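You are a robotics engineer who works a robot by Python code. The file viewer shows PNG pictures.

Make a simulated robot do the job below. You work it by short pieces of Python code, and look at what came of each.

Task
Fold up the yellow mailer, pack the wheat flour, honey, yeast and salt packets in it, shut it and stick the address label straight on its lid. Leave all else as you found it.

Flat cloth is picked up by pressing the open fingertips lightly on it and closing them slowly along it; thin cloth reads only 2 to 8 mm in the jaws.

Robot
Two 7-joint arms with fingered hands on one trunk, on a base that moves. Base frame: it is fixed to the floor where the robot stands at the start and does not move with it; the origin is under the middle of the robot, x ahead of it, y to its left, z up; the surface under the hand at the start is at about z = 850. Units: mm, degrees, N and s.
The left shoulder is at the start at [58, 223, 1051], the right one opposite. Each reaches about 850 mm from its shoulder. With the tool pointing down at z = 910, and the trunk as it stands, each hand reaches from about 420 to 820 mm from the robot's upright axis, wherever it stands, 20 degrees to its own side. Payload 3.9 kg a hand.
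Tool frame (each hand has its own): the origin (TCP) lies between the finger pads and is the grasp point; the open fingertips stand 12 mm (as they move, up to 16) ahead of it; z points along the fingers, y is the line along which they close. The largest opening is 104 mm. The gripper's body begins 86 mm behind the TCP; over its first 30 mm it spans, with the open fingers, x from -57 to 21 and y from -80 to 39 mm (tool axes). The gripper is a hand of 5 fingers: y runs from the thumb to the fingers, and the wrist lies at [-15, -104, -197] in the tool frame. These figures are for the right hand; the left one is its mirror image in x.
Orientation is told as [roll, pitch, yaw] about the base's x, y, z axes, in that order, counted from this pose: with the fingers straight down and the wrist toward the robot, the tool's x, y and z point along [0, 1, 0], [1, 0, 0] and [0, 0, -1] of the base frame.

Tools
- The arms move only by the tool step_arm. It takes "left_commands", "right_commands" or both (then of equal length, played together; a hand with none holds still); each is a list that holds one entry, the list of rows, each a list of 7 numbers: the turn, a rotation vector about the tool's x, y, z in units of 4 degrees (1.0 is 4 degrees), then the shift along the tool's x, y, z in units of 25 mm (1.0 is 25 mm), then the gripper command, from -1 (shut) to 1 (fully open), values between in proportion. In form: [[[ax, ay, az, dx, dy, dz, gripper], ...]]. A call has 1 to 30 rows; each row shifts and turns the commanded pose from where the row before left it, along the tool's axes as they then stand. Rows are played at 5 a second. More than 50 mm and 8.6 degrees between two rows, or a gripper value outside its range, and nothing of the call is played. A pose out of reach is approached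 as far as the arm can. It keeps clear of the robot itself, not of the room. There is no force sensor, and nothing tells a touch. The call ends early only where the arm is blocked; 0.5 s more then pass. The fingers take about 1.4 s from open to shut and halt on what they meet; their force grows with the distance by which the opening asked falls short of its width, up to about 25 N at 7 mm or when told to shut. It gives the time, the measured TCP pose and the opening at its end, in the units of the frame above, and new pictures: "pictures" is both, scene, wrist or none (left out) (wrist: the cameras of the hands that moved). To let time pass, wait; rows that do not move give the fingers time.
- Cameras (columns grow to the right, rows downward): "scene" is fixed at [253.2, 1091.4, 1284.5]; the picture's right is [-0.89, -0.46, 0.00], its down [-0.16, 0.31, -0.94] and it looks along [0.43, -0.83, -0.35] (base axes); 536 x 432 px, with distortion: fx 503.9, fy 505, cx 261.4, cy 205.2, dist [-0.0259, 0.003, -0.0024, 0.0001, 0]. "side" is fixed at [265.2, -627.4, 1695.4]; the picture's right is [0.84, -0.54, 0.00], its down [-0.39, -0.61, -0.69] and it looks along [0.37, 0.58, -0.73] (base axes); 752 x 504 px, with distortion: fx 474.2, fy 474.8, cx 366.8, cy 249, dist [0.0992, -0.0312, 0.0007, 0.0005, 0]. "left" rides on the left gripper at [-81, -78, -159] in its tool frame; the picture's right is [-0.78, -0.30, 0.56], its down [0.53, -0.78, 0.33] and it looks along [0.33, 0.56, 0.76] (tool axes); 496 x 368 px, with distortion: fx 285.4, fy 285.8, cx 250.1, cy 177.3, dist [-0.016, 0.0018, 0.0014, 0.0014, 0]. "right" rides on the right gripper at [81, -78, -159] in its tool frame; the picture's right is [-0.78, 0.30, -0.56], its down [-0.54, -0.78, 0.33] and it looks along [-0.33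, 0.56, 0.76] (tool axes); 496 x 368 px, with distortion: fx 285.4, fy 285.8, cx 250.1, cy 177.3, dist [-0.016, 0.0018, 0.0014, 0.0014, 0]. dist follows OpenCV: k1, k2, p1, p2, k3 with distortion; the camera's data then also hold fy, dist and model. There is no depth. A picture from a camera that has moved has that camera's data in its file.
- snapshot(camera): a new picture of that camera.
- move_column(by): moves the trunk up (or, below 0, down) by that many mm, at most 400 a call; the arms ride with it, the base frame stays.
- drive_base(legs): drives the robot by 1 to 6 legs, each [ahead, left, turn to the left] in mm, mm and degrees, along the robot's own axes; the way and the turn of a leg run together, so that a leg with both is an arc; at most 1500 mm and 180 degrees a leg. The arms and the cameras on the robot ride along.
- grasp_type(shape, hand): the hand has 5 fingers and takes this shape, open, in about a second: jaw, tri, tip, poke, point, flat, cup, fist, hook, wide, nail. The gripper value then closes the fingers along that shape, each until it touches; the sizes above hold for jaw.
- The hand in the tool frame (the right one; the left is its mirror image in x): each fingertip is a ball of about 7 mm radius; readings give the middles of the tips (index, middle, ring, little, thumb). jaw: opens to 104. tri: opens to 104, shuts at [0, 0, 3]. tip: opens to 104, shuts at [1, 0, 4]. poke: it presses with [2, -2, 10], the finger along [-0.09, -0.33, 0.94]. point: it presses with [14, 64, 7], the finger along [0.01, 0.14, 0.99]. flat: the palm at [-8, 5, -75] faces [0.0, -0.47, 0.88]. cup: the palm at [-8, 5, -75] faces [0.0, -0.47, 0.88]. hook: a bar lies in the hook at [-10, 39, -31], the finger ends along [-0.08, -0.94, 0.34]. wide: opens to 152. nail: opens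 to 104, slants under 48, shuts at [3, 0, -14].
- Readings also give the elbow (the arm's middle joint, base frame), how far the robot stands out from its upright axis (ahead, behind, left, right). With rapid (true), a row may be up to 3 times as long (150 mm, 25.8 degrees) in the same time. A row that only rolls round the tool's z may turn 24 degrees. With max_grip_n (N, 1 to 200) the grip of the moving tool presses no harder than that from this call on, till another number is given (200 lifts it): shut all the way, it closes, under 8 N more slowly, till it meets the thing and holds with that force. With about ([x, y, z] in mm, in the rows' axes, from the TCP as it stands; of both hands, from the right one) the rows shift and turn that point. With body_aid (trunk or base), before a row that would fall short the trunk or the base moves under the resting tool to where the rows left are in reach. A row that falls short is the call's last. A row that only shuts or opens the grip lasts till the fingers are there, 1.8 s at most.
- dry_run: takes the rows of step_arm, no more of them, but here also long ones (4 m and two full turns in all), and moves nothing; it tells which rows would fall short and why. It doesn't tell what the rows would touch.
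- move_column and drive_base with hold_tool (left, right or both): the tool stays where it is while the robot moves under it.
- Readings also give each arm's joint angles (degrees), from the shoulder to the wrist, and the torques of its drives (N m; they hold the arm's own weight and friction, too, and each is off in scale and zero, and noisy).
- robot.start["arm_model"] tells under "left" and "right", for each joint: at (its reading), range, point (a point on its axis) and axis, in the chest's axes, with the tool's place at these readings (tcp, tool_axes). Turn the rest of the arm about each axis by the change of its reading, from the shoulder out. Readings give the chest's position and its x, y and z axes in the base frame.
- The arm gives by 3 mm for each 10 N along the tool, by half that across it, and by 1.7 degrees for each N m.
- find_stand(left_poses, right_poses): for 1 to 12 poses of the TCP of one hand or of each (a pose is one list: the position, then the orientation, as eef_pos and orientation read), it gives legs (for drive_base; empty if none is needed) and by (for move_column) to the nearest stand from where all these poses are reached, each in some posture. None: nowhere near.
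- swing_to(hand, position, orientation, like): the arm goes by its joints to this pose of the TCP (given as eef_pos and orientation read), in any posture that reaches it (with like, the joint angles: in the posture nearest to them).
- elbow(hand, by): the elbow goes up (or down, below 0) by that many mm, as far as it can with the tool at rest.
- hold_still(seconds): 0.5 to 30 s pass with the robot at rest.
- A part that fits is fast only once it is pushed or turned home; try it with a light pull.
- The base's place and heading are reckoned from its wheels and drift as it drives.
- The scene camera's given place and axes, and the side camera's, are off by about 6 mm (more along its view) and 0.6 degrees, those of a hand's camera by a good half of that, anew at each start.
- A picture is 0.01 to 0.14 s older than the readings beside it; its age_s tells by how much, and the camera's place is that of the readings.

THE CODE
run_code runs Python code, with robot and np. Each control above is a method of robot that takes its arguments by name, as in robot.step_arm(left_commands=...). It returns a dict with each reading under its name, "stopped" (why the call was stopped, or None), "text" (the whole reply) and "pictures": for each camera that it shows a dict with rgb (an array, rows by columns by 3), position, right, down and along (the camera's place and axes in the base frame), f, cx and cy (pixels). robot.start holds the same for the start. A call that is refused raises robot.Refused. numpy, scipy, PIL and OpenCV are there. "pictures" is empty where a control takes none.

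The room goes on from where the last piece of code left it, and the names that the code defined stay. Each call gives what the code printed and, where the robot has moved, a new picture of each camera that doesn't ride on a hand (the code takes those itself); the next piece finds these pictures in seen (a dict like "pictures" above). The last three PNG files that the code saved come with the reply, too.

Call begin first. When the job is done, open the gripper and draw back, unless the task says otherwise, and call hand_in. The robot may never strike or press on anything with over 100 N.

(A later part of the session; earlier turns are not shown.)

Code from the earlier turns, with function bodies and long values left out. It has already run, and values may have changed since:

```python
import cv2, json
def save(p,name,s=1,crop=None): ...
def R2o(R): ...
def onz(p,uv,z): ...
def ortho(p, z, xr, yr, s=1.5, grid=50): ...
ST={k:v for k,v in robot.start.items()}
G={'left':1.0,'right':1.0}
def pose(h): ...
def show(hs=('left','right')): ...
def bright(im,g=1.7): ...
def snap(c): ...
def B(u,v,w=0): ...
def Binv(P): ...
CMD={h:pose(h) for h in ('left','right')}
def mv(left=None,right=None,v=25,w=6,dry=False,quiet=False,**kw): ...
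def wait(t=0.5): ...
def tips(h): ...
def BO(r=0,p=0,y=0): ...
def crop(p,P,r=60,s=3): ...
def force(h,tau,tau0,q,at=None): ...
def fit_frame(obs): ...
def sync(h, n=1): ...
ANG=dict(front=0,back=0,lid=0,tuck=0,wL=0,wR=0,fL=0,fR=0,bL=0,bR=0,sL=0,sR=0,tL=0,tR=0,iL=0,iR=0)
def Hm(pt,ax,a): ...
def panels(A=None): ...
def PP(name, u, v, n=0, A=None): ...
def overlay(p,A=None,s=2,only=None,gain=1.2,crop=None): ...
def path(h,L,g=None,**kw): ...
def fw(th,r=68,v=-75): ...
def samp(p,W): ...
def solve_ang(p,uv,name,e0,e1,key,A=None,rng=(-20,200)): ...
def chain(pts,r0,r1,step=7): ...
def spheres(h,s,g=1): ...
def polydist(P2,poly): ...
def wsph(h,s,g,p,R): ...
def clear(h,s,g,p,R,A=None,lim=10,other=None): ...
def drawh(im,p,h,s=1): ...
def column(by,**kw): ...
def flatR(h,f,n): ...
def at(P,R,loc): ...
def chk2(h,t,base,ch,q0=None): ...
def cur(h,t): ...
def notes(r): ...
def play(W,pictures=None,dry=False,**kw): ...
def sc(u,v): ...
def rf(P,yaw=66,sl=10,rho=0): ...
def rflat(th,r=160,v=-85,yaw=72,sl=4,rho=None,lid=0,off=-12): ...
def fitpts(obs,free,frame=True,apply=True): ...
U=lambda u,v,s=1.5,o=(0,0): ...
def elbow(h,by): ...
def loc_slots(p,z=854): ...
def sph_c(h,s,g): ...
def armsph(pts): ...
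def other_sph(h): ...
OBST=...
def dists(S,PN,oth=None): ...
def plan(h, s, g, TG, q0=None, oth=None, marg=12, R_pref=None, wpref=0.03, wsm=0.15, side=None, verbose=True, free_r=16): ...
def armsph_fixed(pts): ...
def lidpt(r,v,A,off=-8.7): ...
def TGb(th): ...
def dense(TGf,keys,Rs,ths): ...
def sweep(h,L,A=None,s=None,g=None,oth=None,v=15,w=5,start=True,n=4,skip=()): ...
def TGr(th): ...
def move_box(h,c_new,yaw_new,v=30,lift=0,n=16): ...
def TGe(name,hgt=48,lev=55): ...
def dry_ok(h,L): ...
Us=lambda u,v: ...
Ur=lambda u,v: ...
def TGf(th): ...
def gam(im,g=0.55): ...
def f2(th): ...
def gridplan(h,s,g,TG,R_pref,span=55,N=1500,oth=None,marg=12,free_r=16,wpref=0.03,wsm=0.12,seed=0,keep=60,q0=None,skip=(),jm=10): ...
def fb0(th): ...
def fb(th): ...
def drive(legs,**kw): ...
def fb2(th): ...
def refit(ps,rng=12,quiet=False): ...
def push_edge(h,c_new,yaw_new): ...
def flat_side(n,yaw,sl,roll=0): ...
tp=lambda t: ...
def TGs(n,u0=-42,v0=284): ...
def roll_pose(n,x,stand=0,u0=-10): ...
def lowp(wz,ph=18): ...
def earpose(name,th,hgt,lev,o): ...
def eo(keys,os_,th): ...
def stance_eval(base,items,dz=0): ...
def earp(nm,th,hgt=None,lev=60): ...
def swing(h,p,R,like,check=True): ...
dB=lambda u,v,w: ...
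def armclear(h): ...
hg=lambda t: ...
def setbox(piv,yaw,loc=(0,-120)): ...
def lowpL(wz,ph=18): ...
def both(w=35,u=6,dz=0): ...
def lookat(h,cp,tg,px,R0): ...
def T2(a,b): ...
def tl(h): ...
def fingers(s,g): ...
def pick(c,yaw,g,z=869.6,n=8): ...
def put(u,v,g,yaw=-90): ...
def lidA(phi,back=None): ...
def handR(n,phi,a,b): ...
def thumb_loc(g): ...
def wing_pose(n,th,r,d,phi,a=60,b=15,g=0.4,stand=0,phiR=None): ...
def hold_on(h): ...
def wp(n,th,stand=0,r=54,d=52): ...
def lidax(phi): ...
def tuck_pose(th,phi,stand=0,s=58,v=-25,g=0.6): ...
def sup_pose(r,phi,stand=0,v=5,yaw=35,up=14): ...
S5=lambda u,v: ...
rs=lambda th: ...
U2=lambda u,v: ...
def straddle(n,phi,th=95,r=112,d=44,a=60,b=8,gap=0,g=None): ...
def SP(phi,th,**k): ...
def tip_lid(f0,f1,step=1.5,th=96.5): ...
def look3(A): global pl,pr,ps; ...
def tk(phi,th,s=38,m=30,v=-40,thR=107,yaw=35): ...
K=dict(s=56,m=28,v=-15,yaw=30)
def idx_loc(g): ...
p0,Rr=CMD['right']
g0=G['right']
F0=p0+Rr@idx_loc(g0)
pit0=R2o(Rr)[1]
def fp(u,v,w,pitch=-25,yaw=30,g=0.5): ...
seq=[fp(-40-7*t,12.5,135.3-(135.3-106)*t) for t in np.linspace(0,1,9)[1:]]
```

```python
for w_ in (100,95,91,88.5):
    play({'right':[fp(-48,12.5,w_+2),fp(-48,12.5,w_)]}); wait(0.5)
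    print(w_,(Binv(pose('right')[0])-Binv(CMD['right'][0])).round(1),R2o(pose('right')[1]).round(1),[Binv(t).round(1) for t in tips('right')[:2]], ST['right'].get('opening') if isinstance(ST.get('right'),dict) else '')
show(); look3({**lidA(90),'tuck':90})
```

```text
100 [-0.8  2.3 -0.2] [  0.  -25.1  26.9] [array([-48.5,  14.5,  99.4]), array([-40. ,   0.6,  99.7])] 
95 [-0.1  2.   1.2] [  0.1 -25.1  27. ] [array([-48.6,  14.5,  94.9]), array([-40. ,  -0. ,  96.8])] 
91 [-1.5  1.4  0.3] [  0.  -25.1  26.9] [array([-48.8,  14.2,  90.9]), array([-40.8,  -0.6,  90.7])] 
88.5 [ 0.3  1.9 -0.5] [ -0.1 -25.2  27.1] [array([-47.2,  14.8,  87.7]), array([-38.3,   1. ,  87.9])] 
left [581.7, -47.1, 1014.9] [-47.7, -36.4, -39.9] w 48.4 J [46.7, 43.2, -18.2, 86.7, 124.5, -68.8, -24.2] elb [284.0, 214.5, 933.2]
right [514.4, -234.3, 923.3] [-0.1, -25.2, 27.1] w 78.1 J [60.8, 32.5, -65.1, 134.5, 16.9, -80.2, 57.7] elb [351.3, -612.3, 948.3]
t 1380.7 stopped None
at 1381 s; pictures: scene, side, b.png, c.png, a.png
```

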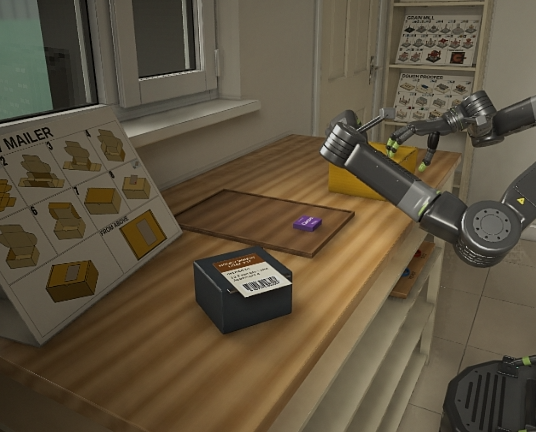

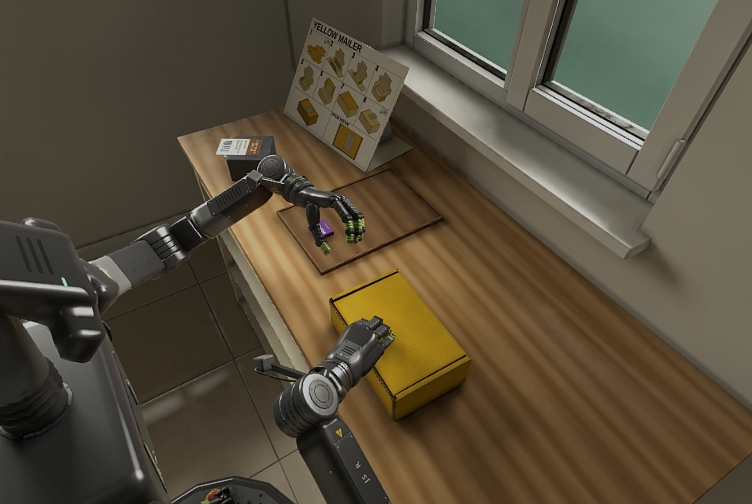

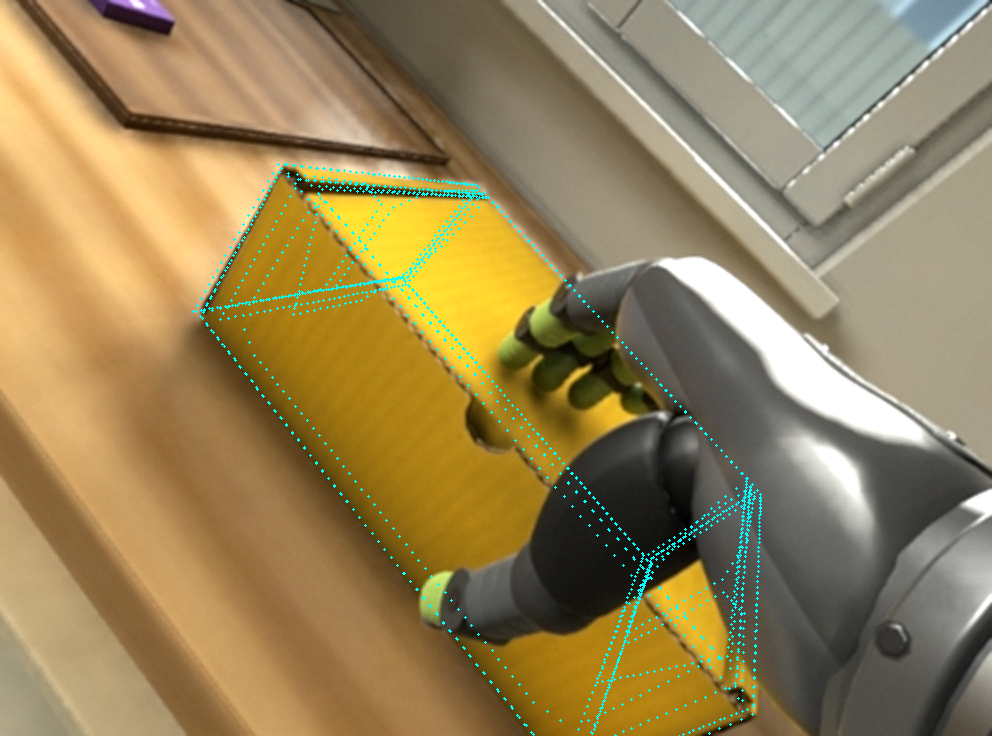

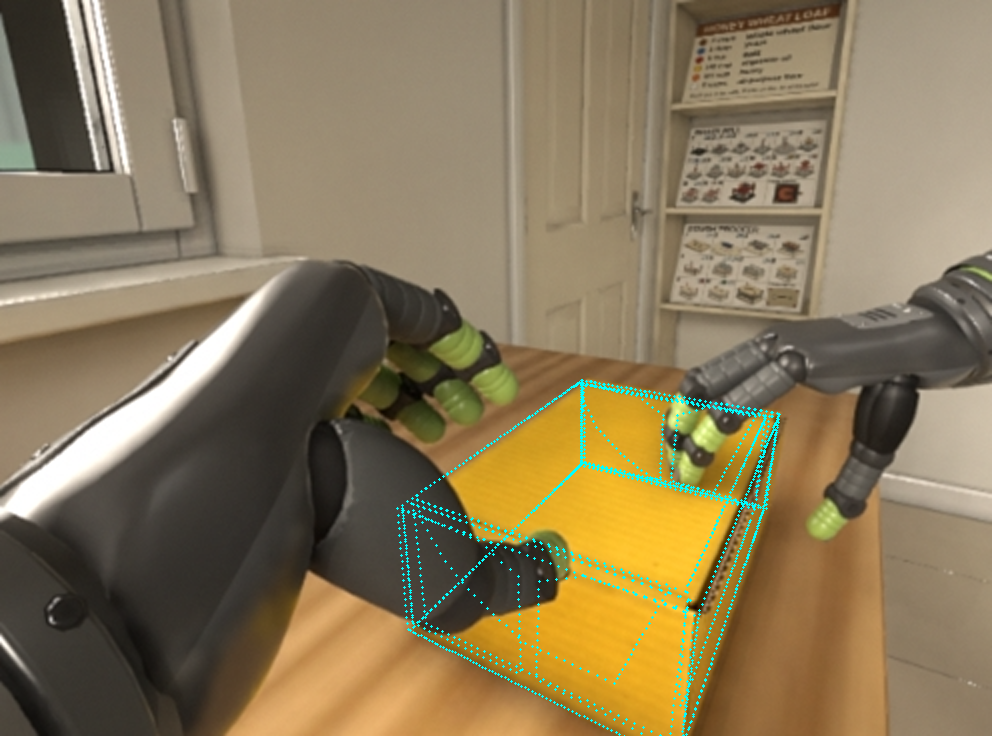

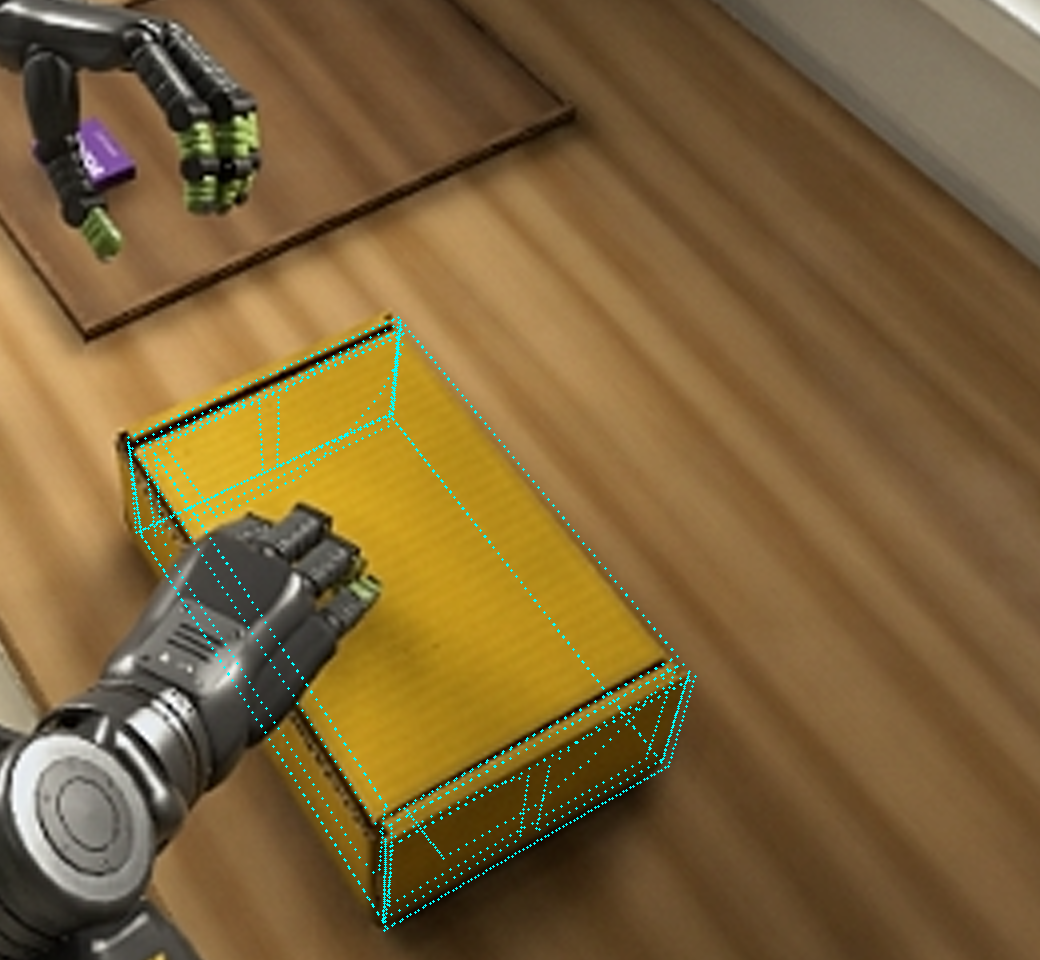

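```python
for w_ in (86.5,85):
    play({'right':[fp(-48,12.5,w_)]*2}); wait(0.5)
    print(w_,(Binv(pose('right')[0])-Binv(CMD['right'][0])).round(1),R2o(pose('right')[1]).round(1),[Binv(t).round(1) for t in tips('right')[:2]])
wait(3); pr0=snap('right'); pl0=snap('left')
play({'right':[fp(-48,12.5,w_) for w_ in (87,89,92,96,102,110,120,130)]}); wait(2.0)
show(); pr=snap('right'); pl=snap('left'); ps=snap('side')
save(np.hstack([cv2.resize(bright(p['rgb'],1.2)[170:368,180:430],None,fx=3,fy=3,interpolation=cv2.INTER_CUBIC) for p in (pl0,pl)]),'a.png')
save(cv2.resize(bright(pr['rgb'],1.4),None,fx=2,fy=2,interpolation=cv2.INTER_CUBIC),'b.png')
save(cv2.resize(bright(ps['rgb'],1.3)[240:430,300:500],None,fx=5,fy=5,interpolation=cv2.INTER_CUBIC),'c.png')
```

```text
86.5 [-0.2  1.4  1.6] [ -0.1 -25.3  27.1] [array([-47.7,  14.3,  87.9]), array([-40.1,  -0.3,  87.5])]
85 [-0.7  2.6  2.4] [ -0.2 -25.7  27.1] [array([-48.2,  15.4,  87.5]), array([-39.5,   1.8,  88.2])]
left [581.8, -47.2, 1014.9] [-47.7, -36.4, -39.9] w 48.4 J [46.6, 43.2, -18.2, 86.7, 124.5, -68.8, -24.3] elb [282.5, 216.7, 932.6]
right [514.1, -235.9, 965.0] [0.0, -25.0, 26.9] w 77.7 J [66.4, 31.1, -61.5, 135.2, 24.2, -84.9, 57.2] elb [365.2, -604.9, 969.5]
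t 1390.0 stopped None
at 1390 s; pictures: scene, side, a.png, b.png, c.png
```

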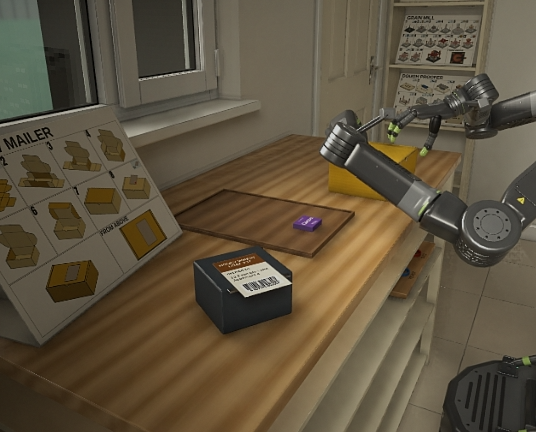

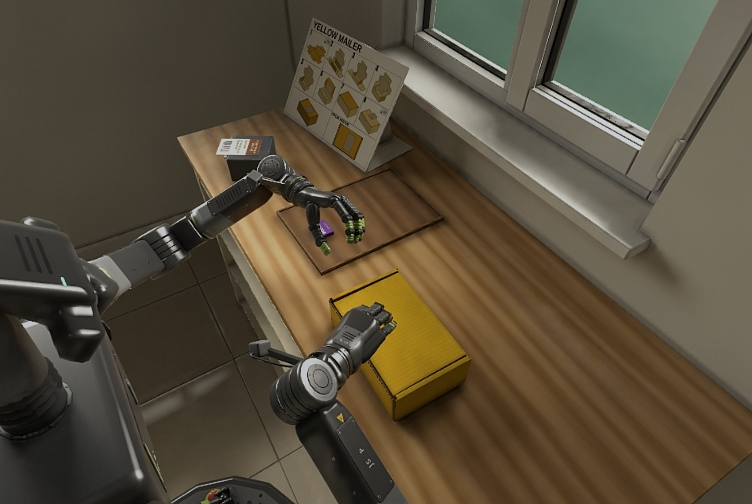

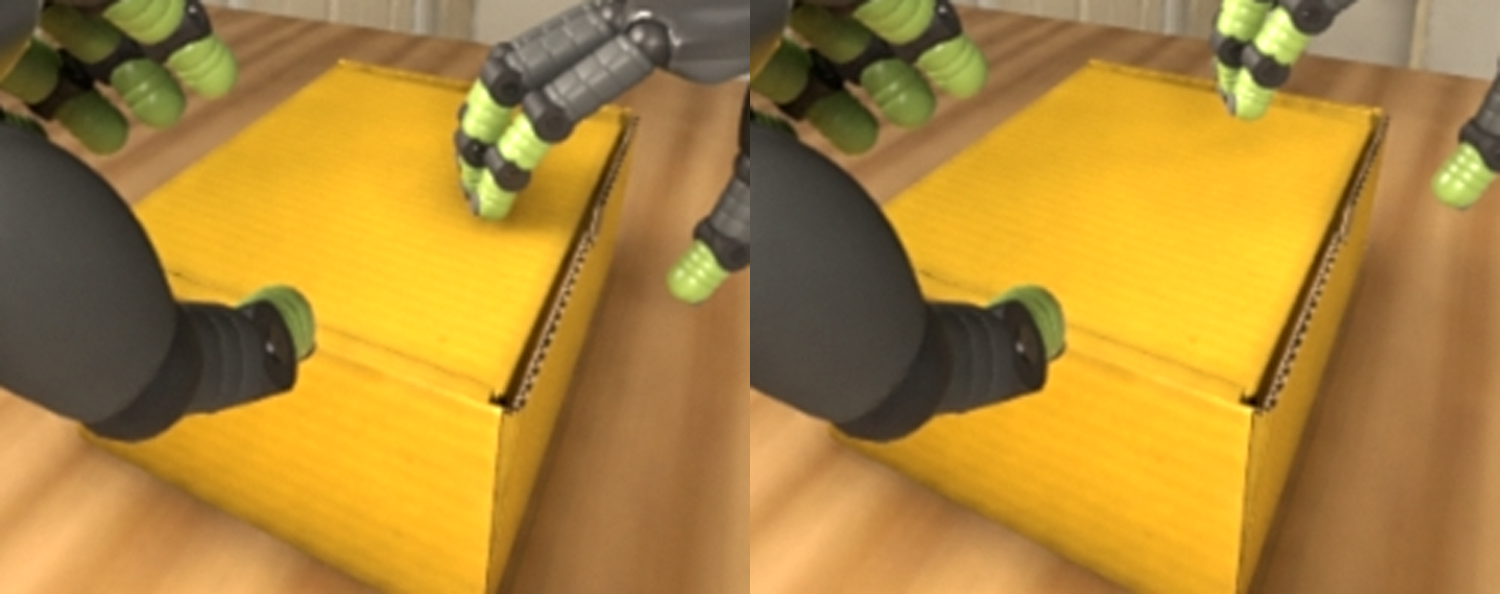

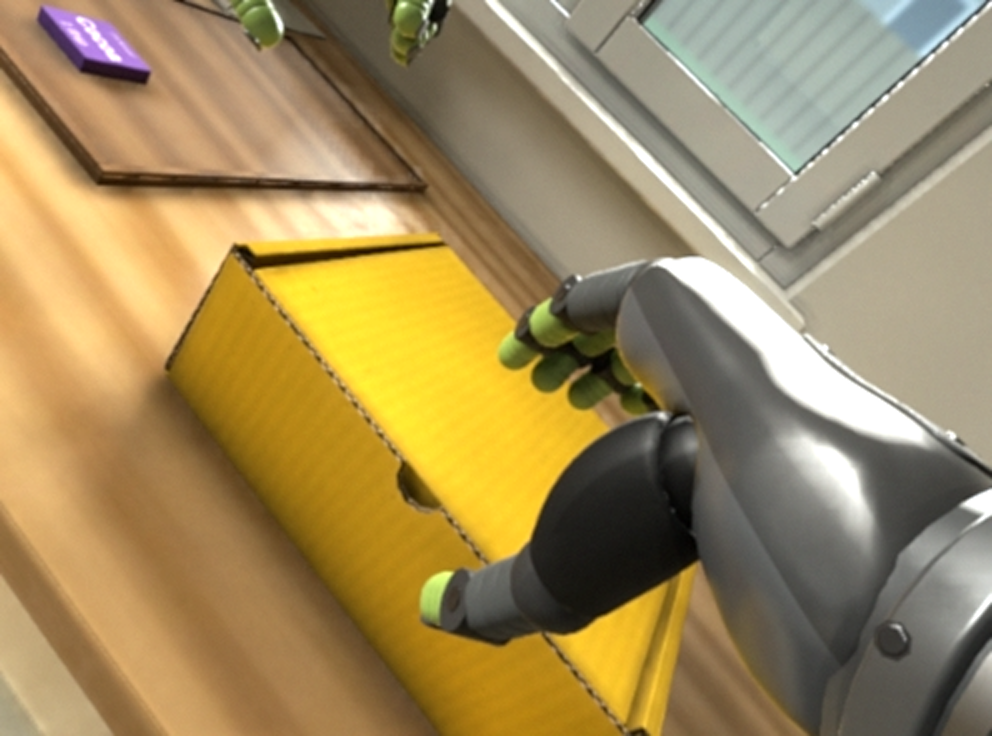

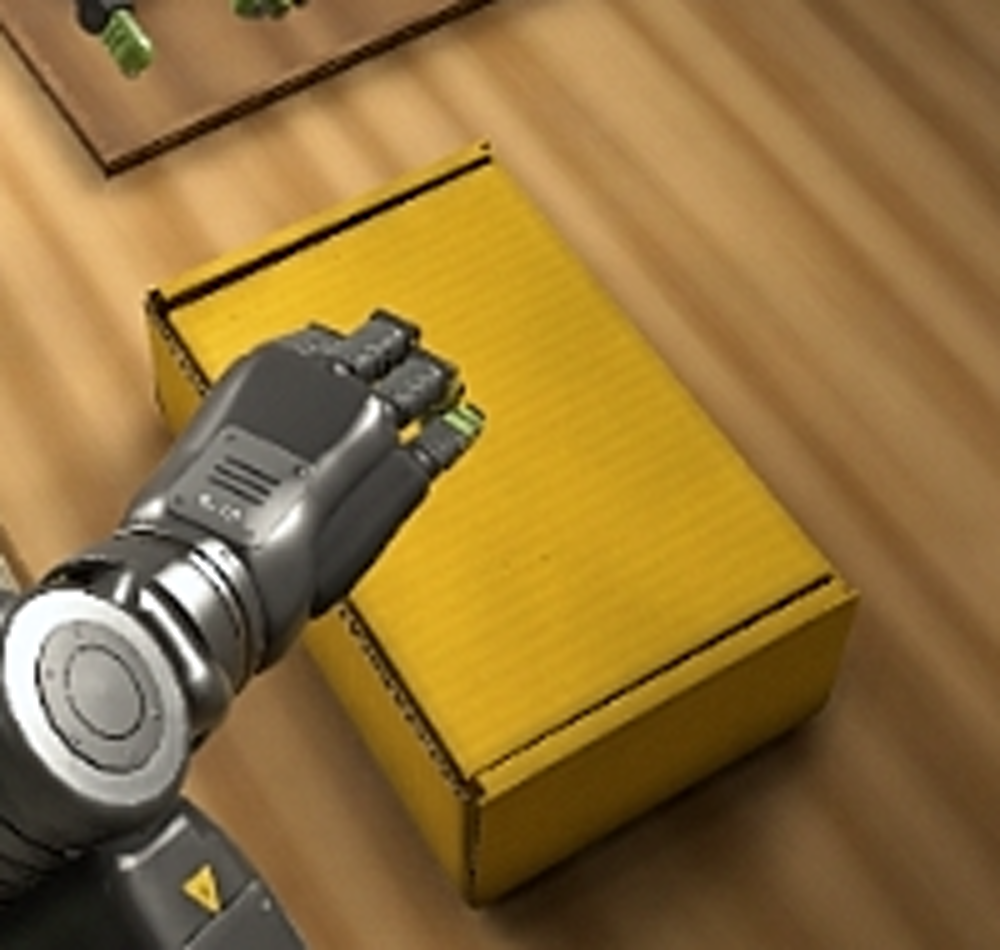

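```python
ANG.update(lidA(90)); ANG['tuck']=90; ANG['wL']=90; ANG['wR']=90
tg=B(0,0,82)
for h,cp,px,Rp in (('right',B(-90,-10,330),(150,170),(0,-30,30)),('right',B(-130,-30,300),(150,170),(0,-40,30)),('left',B(-90,60,330),(350,140),(0,-30,-30)),('left',B(-120,120,300),(350,140),(0,-40,-30))):
    t=lookat(h,cp,tg,px,Rp); print(R2o(t[1]).round(),cur(h,t))
```

```text
[-5.  8. 24.] r [ 596. -296. 1021.] e0/0 m35 q[110.  29. -87.  95.  81. -80.  42.] elb[ 394. -593. 1182.] wr[ 525. -324. 1231.]
[-5. -4. 23.] r [ 584. -302. 1006.] e0/0 m33 q[104.  36. -84. 111.  65. -76.  53.] elb[ 380. -630. 1150.] wr[ 474. -346. 1196.]
[ -1.   8. -32.] l [ 598. -126. 1011.] e0/0 m38 q[104.  37. -81.  95.  86. -77.  28.] elb[ 380.  176. 1147.] wr[ 544.  -68. 1221.]
[ -6.  -6. -38.] l [ 598. -109.  994.] e0/0 m40 q[ 86.  47. -64. 104.  81. -67.  19.] elb[ 346.  220. 1075.] wr[ 523.   -4. 1176.]
at 1390 s; pictures: none, as the robot has not moved
```

```python
tR=lookat('right',B(-110,-50,340),tg,(150,170),(0,-30,20)); tL=lookat('left',B(-90,110,340),tg,(350,140),(0,-30,-25))
print(cur('right',tR),cur('left',tL))
sweep('right',[tR]); sweep('left',[tL])
mv(right=(tR[0],tR[1],0.5),left=(tL[0],tL[1],0.5),v=15,w=5); wait(0.6); show()
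pr=snap('right'); pl=snap('left')
save(overlay(pr,s=2,only=['lid','tL','tR']),'a.png'); save(overlay(pl,s=2,gain=1.0,only=['lid','tL','tR']),'b.png')
save(np.hstack([ortho(p,851.5+82,(490,700),(-370,-80),s=2.6,grid=0) for p in (pl,pr)]),'c.png')
```

```text
r [ 580. -312. 1027.] e0/0 m39 q[106.  38. -82. 105.  78. -76.  50.] elb[ 372. -639. 1158.] wr[ 495. -371. 1226.] l [ 598. -106. 1016.] e0/0 m40 q[ 97.  43. -72.  95.  91. -75.  21.] elb[ 363.  202. 1119.] wr[ 552.  -15. 1215.]
sweep right [(25.8, 'front', 'thumb', 0), (32.5, 'lid', 'thumb', 0), (32.5, 'tuck', 'thumb', 0), (58.8, 'tR', 'thumb', 0)]
sweep left [(64.2, 'lid', 'middle', 0), (64.7, 'wL', 'middle', 0), (64.9, 'iL', 'middle', 0), (64.9, 'tL', 'middle', 0)]
  err left [ 0.  -0.6 -1.1] [0.1 0.1 0. ]
  err right [0.  1.1 0.3] [ 0.2 -0.1  0. ]
left [598.1, -106.5, 1015.1] [-9.3, 4.2, -35.4] w 77.7 J [83.1, 36.7, -51.0, 95.6, 79.3, -88.0, 20.4] elb [376.4, 178.8, 1061.2]
right [579.7, -311.1, 1026.8] [2.9, 1.3, 20.9] w 77.7 J [83.0, 29.9, -50.1, 106.5, 62.2, -97.8, 42.2] elb [397.9, -601.0, 1054.7]
t 1393.5 stopped None
at 1394 s; pictures: scene, side, a.png, b.png, c.png
```

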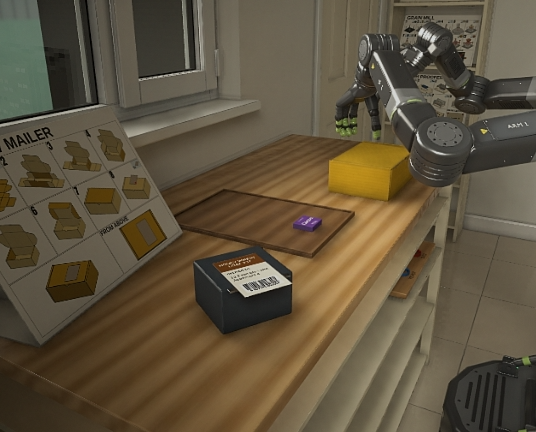

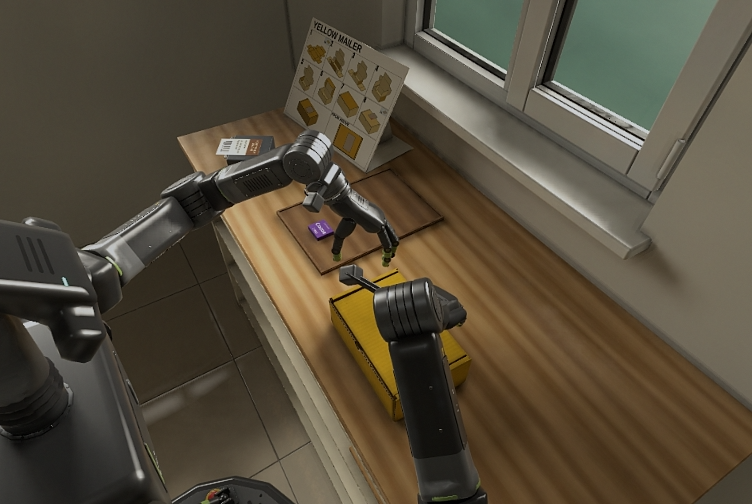

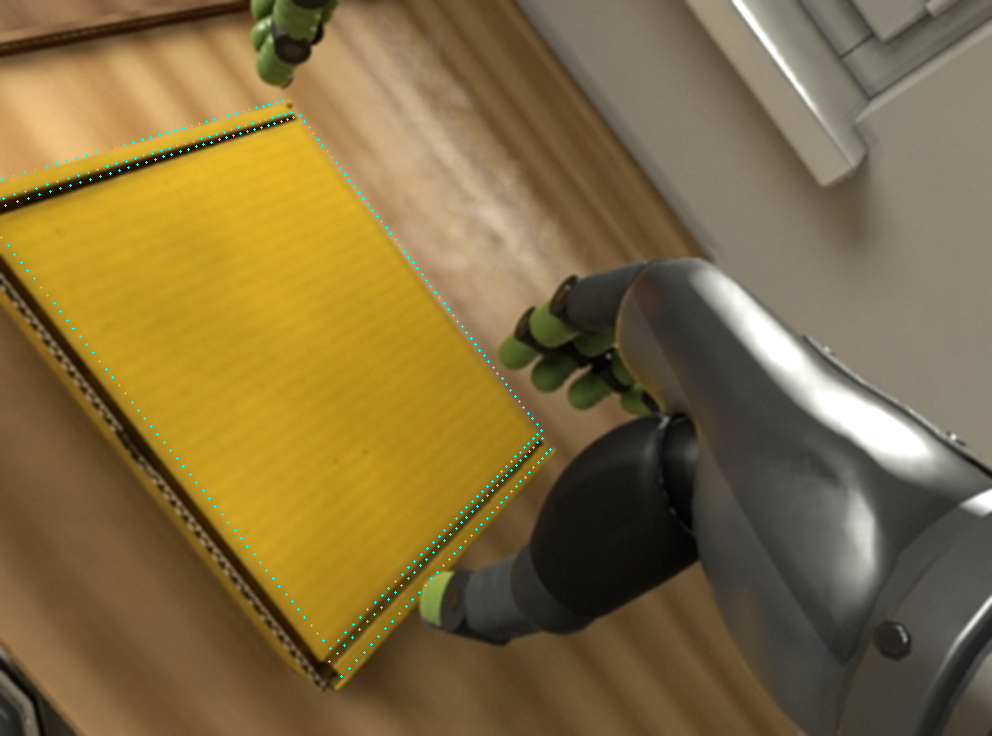

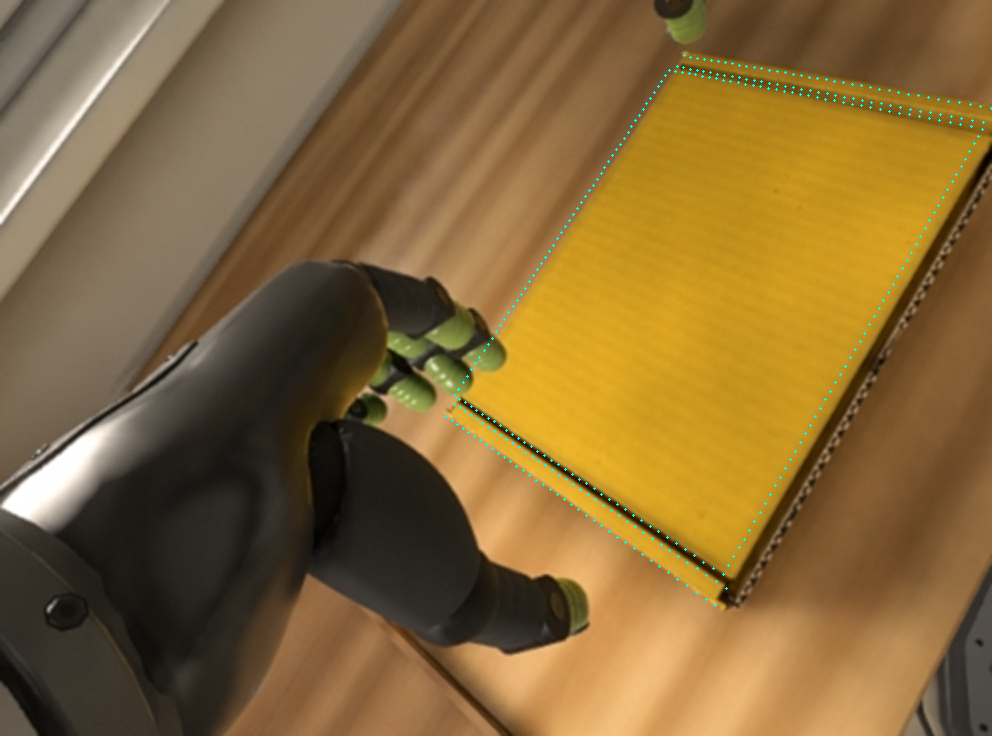

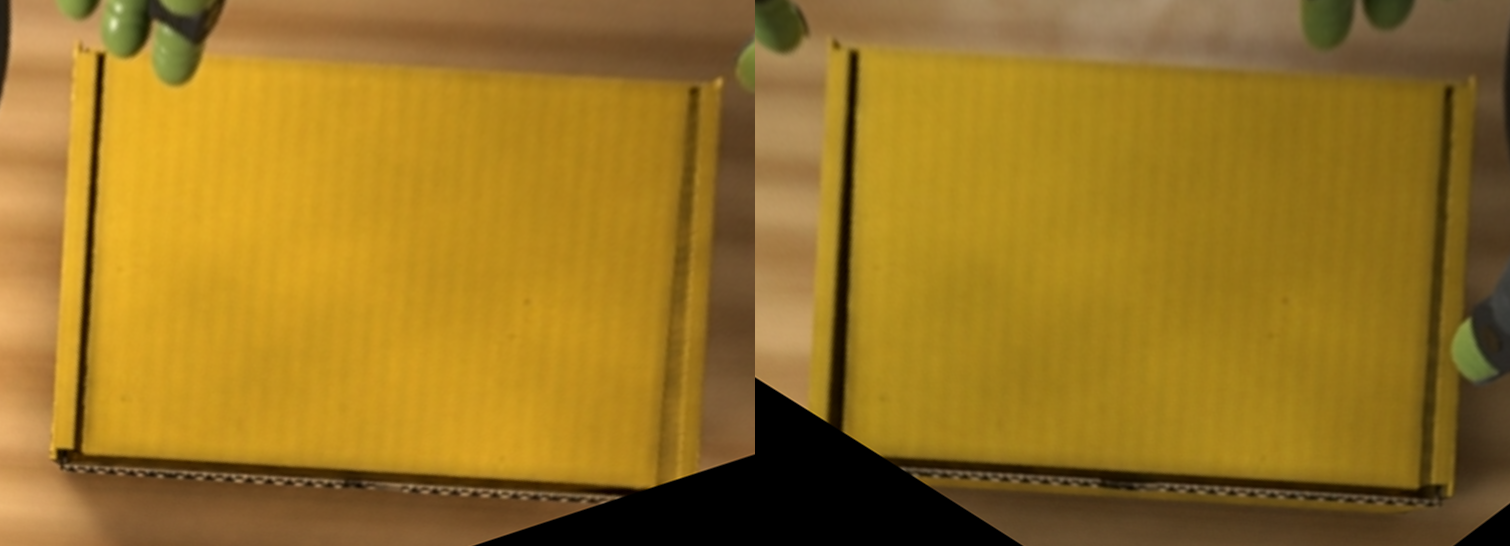

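```python
print({k:v for k,v in ST.items() if 'stand' in k or 'out' in k or 'travel' in k})
mv(right=(CMD['right'][0]+[0,0,30],None),left=(CMD['left'][0]+[0,0,50],None),quiet=True)
drive([[0,480,0]]); show()
ps=snap('side'); pc=snap('scene')
save(cv2.resize(bright(pc['rgb'],1.5)[230:345,180:310],None,fx=7,fy=7,interpolation=cv2.INTER_CUBIC),'a.png')
save(cv2.resize(bright(ps['rgb'],1.5)[120:190,200:290],None,fx=10,fy=10,interpolation=cv2.INTER_CUBIC),'b.png')
pl=snap('left'); save(cv2.resize(pl['rgb'],None,fx=2,fy=2,interpolation=cv2.INTER_CUBIC),'c.png')
```

```text
{'trunk travel left (down, up)': [-225.0, 166.0], 'stands out': [607.0, 404.0, 487.0, 449.0], "left joints allow a turn about the tool's z of": [90.0, -150.0], "right joints allow a turn about the tool's z of": [150.0, -130.0], 'right hand out of reach, approached as far as the arm can': 'row 11 (row 11: the arm is stretched; short by 16.0 mm and 3.0 degrees)'}
left cmd err [ 0.   2.5 -1.3]
right cmd err [3.1 5.1 1.4]
base [65.8, 258.5, 0.4]
left [590.4, 386.2, 1064.8] [-9.4, 4.2, -34.9] w 77.7 J [90.1, 34.8, -50.7, 91.8, 82.7, -92.2, 20.9] elb [377.7, 658.6, 1091.0]
right [577.6, 182.4, 1058.1] [2.9, 1.2, 21.6] w 77.7 J [86.8, 28.5, -48.6, 104.1, 64.5, -100.6, 41.7] elb [403.0, -103.7, 1071.4]
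t 1398.0 stopped None
at 1398 s; pictures: scene, side, a.png, b.png, c.png
```

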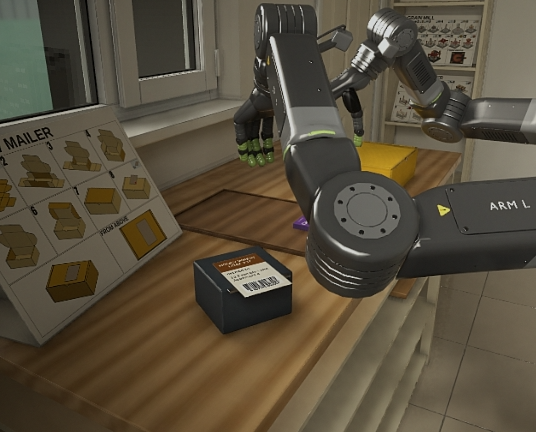

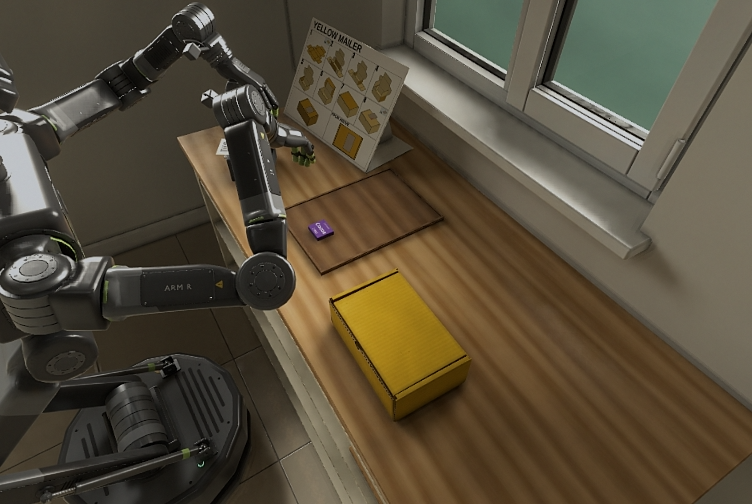

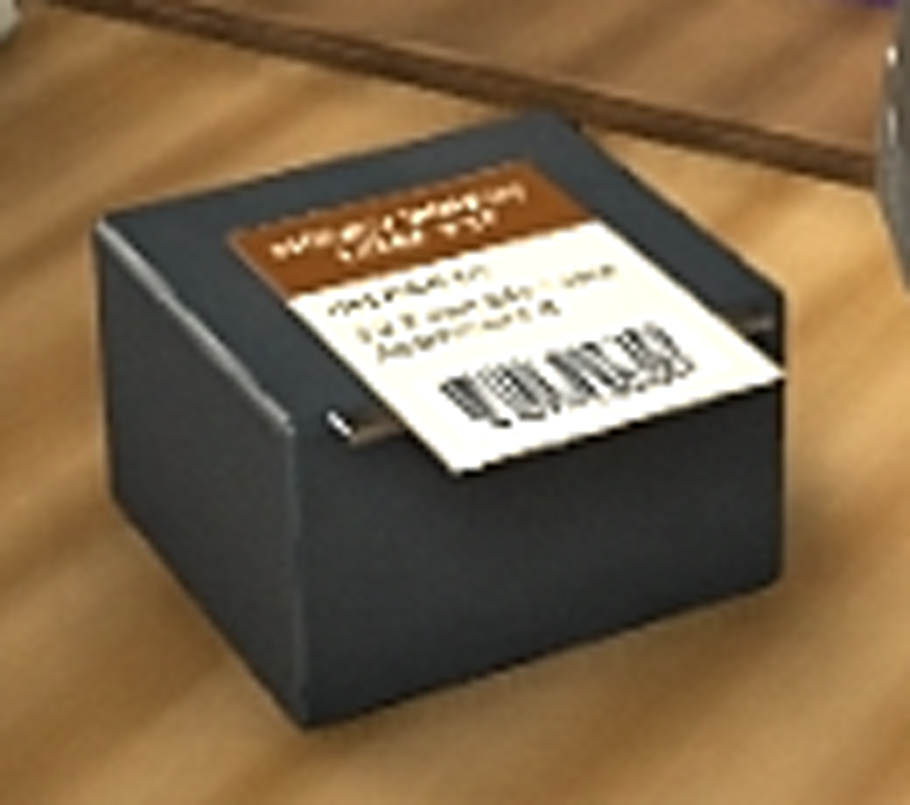

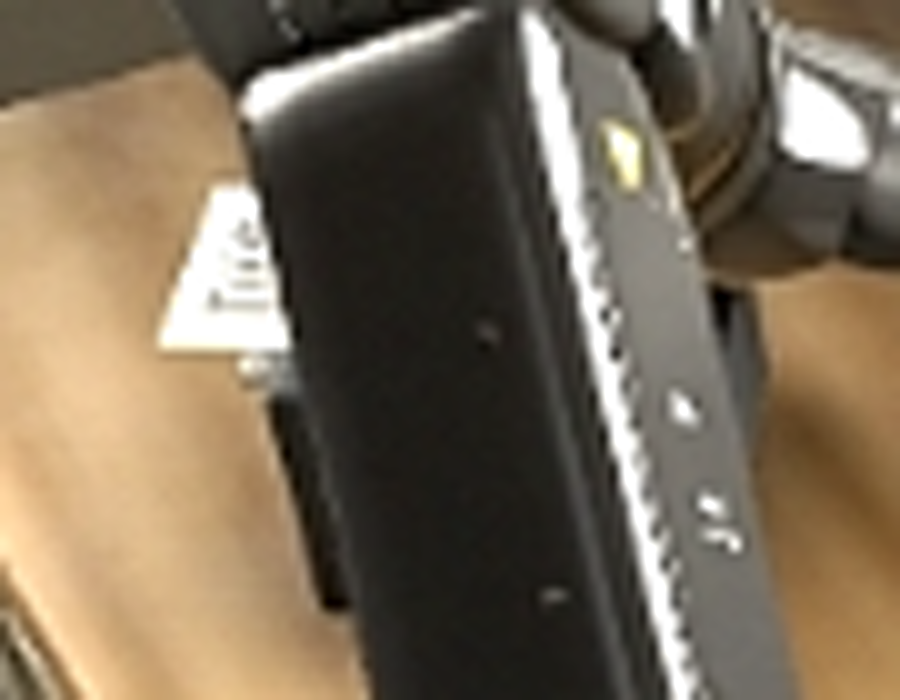

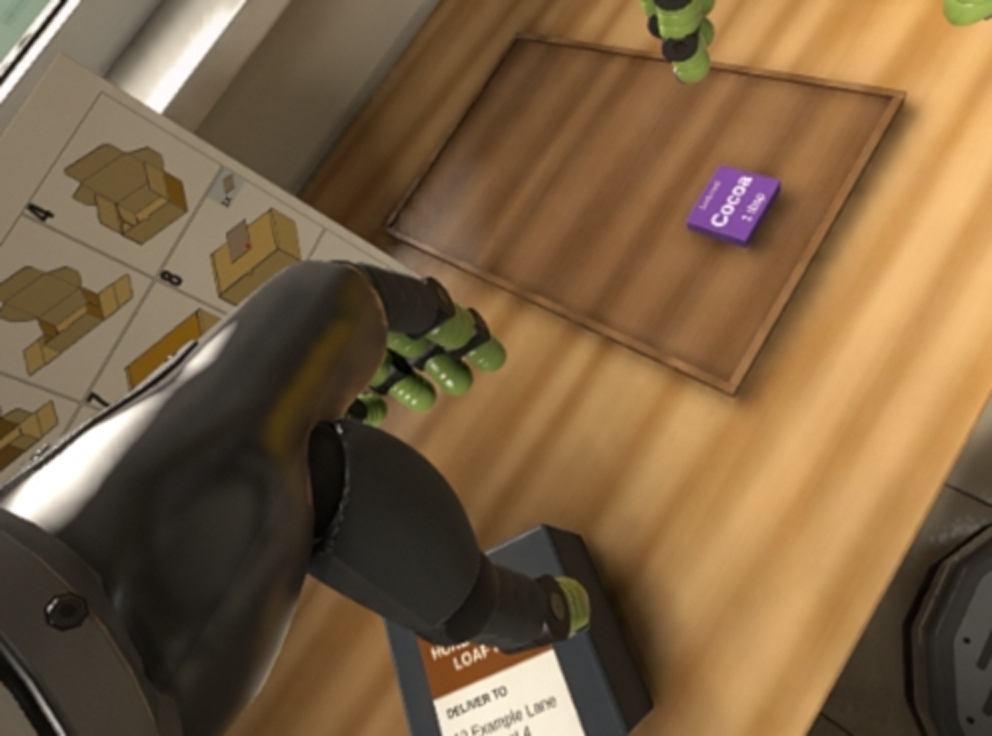

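```python
for z in (921,931,941):
    C=np.array([onz(pc,uv,z) for uv in [(212.1,263.1),(253.8,252.1),(291.6,283.1),(244.5,297.1)]]); print(z,C.round(0).tolist(),np.linalg.norm(C-np.roll(C,1,0),axis=1).round(1), np.degrees(np.arctan2(*(C[0]+C[1]-C[2]-C[3])[[1,0]])))
print([onz(pc,uv,851.5).round() for uv in [(180+112/7,230+495/7),(180+305/7,230+730/7),(180+782/7,230+585/7)]])
tg=np.array([585,480,931.])
for h,cp,px,Rp in (('left',[480,560,1180],(350,140),(0,-30,-30)),('left',[430,600,1120],(350,140),(0,-45,-30)),('right',[470,380,1170],(150,170),(0,-30,30)),('right',[480,300,1120],(150,170),(0,-40,40))):
    t=lookat(h,np.array(cp,float),tg,px,Rp); print(R2o(t[1]).round(),cur(h,t))
```

```text
Traceback (most recent call last):
  File "code197", line 2, in <module>
    C=np.array([onz(pc,uv,z) for uv in [(212.1,263.1),(253.8,252.1),(291.6,283.1),(244.5,297.1)]]); print(z,C.round(0).tolist(),np.linalg.norm(C-np.roll(C,1,0),axis=1).round(1), np.degrees(np.arctan2(*(C[0]+C[1]-C[2]-C[3])[[1,0]])))
                                                                                                                                                                                                         ~~~~~~~~~~~~~~~~~~~~~^^^^^^^
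IndexError: index 1 is out of bounds for axis 0 with size 1
at 1398 s; pictures: none, as the robot has not moved
```

```python
for z in (921,931,941):
    C=onz(pc,np.array([(212.1,263.1),(253.8,252.1),(291.6,283.1),(244.5,297.1)]),z); print(z,C.round(0).tolist(),np.linalg.norm(C-np.roll(C,1,0),axis=1).round(1), np.degrees(np.arctan2(*(C[0]+C[1]-C[2]-C[3])[[1,0]])))
print(onz(pc,np.array([(180+112/7,230+495/7),(180+305/7,230+730/7),(180+782/7,230+585/7)]),851.5).round())
tg=np.array([585,480,931.])
for h,cp,px,Rp in (('left',[480,560,1180],(350,140),(0,-30,-30)),('left',[430,600,1120],(350,140),(0,-45,-30)),('right',[470,380,1170],(150,170),(0,-30,30)),('right',[480,300,1120],(150,170),(0,-40,40))):
    t=lookat(h,np.array(cp,float),tg,px,Rp); print(R2o(t[1]).round(),cur(h,t))
```

```text
921 [[652.0, 496.0, 921.0], [613.0, 430.0, 921.0], [515.0, 496.0, 921.0], [556.0, 562.0, 921.0]] [116.6  76.5 118.1  78.2] -34.18011849987407
931 [[641.0, 512.0, 931.0], [603.0, 448.0, 931.0], [507.0, 512.0, 931.0], [548.0, 576.0, 931.0]] [113.4  74.4 114.9  76. ] -34.18011849987407
941 [[630.0, 528.0, 941.0], [593.0, 467.0, 941.0], [500.0, 529.0, 941.0], [540.0, 591.0, 941.0]] [110.2  72.3 111.6  73.9] -34.18011849987404
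[[679. 507. 852.]
 [590. 566. 852.]
 [524. 470. 852.]]
[ -2.   3. -32.] l [ 578.  587. 1014.] e0/0 m37 q[ 94.  64. -67.  94.  94. -78.  -3.] elb[ 255.  773. 1106.] wr[ 512.  655. 1217.]
[ -2. -15. -34.] l [568. 596. 983.] e0/0 m40 q[ 55.  73. -33. 104.  95. -59. -12.] elb[ 186.  795. 1047.] wr[ 456.  700. 1147.]
[ 7. -6. 34.] r [ 583.  382. 1011.] e0/0 m35 q[100.  12. -79.  91.  67. -68.  50.] elb[ 434.   -7. 1130.] wr[ 502.  281. 1194.]
[ 11. -21.  50.] r [604. 370. 987.] e0/0 m42 q[ 79.  19. -63.  93.  65. -54.  22.] elb[ 416.  -46. 1022.] wr[ 537.  211. 1129.]
at 1398 s; pictures: none, as the robot has not moved
```

```python
OBST.append((np.array([515,400,840.]),np.array([685,575,933.])))
tg=np.array([570,515,931.])
tL=lookat('left',np.array([470,600,1190.]),tg,(350,150),(0,-30,-30)); tR=lookat('right',np.array([470,330,1170.]),tg,(150,170),(0,-40,40))
print(cur('left',tL),cur('right',tR))
mv(left=(tL[0],tL[1],0.5),v=15,w=5); mv(right=(tR[0],tR[1],0.5),v=15,w=5); wait(0.6); show()
pr=snap('right'); pl=snap('left')
save(cv2.resize(bright(pl['rgb'],1.0),None,fx=2,fy=2,interpolation=cv2.INTER_CUBIC),'a.png'); save(cv2.resize(bright(pr['rgb'],1.2),None,fx=2,fy=2,interpolation=cv2.INTER_CUBIC),'b.png')
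save(np.hstack([ortho(p,931,(480,700),(390,620),s=3,grid=50) for p in (pl,pr)]),'c.png')
```

```text
l [ 566.  620. 1022.] e0/0 m35 q[ 93.  68. -65.  91.  99. -80.  -9.] elb[ 238.  781. 1105.] wr[ 504.  696. 1223.] r [ 583.  388. 1022.] e0/0 m38 q[ 90.  15. -68.  90.  73. -60.  27.] elb[ 431.  -26. 1078.] wr[ 528.  242. 1182.]
  err left [-1.1  3.9  1.1] [-0.1 -0.   0.1]
  err right [1.1 5.7 0.8] [ 0.2 -0.3 -0.1]
left [565.3, 624.0, 1022.9] [-4.1, 3.0, -33.5] w 77.7 J [77.7, 64.1, -42.4, 91.6, 91.7, -88.4, -8.1] elb [250.7, 774.1, 1071.0]
right [583.7, 394.0, 1023.3] [11.0, -14.3, 50.1] w 77.7 J [78.5, 8.2, -51.9, 90.2, 61.8, -71.9, 21.7] elb [422.5, 9.3, 1020.4]
t 1406.0 stopped None
at 1406 s; pictures: scene, side, a.png, b.png, c.png
```

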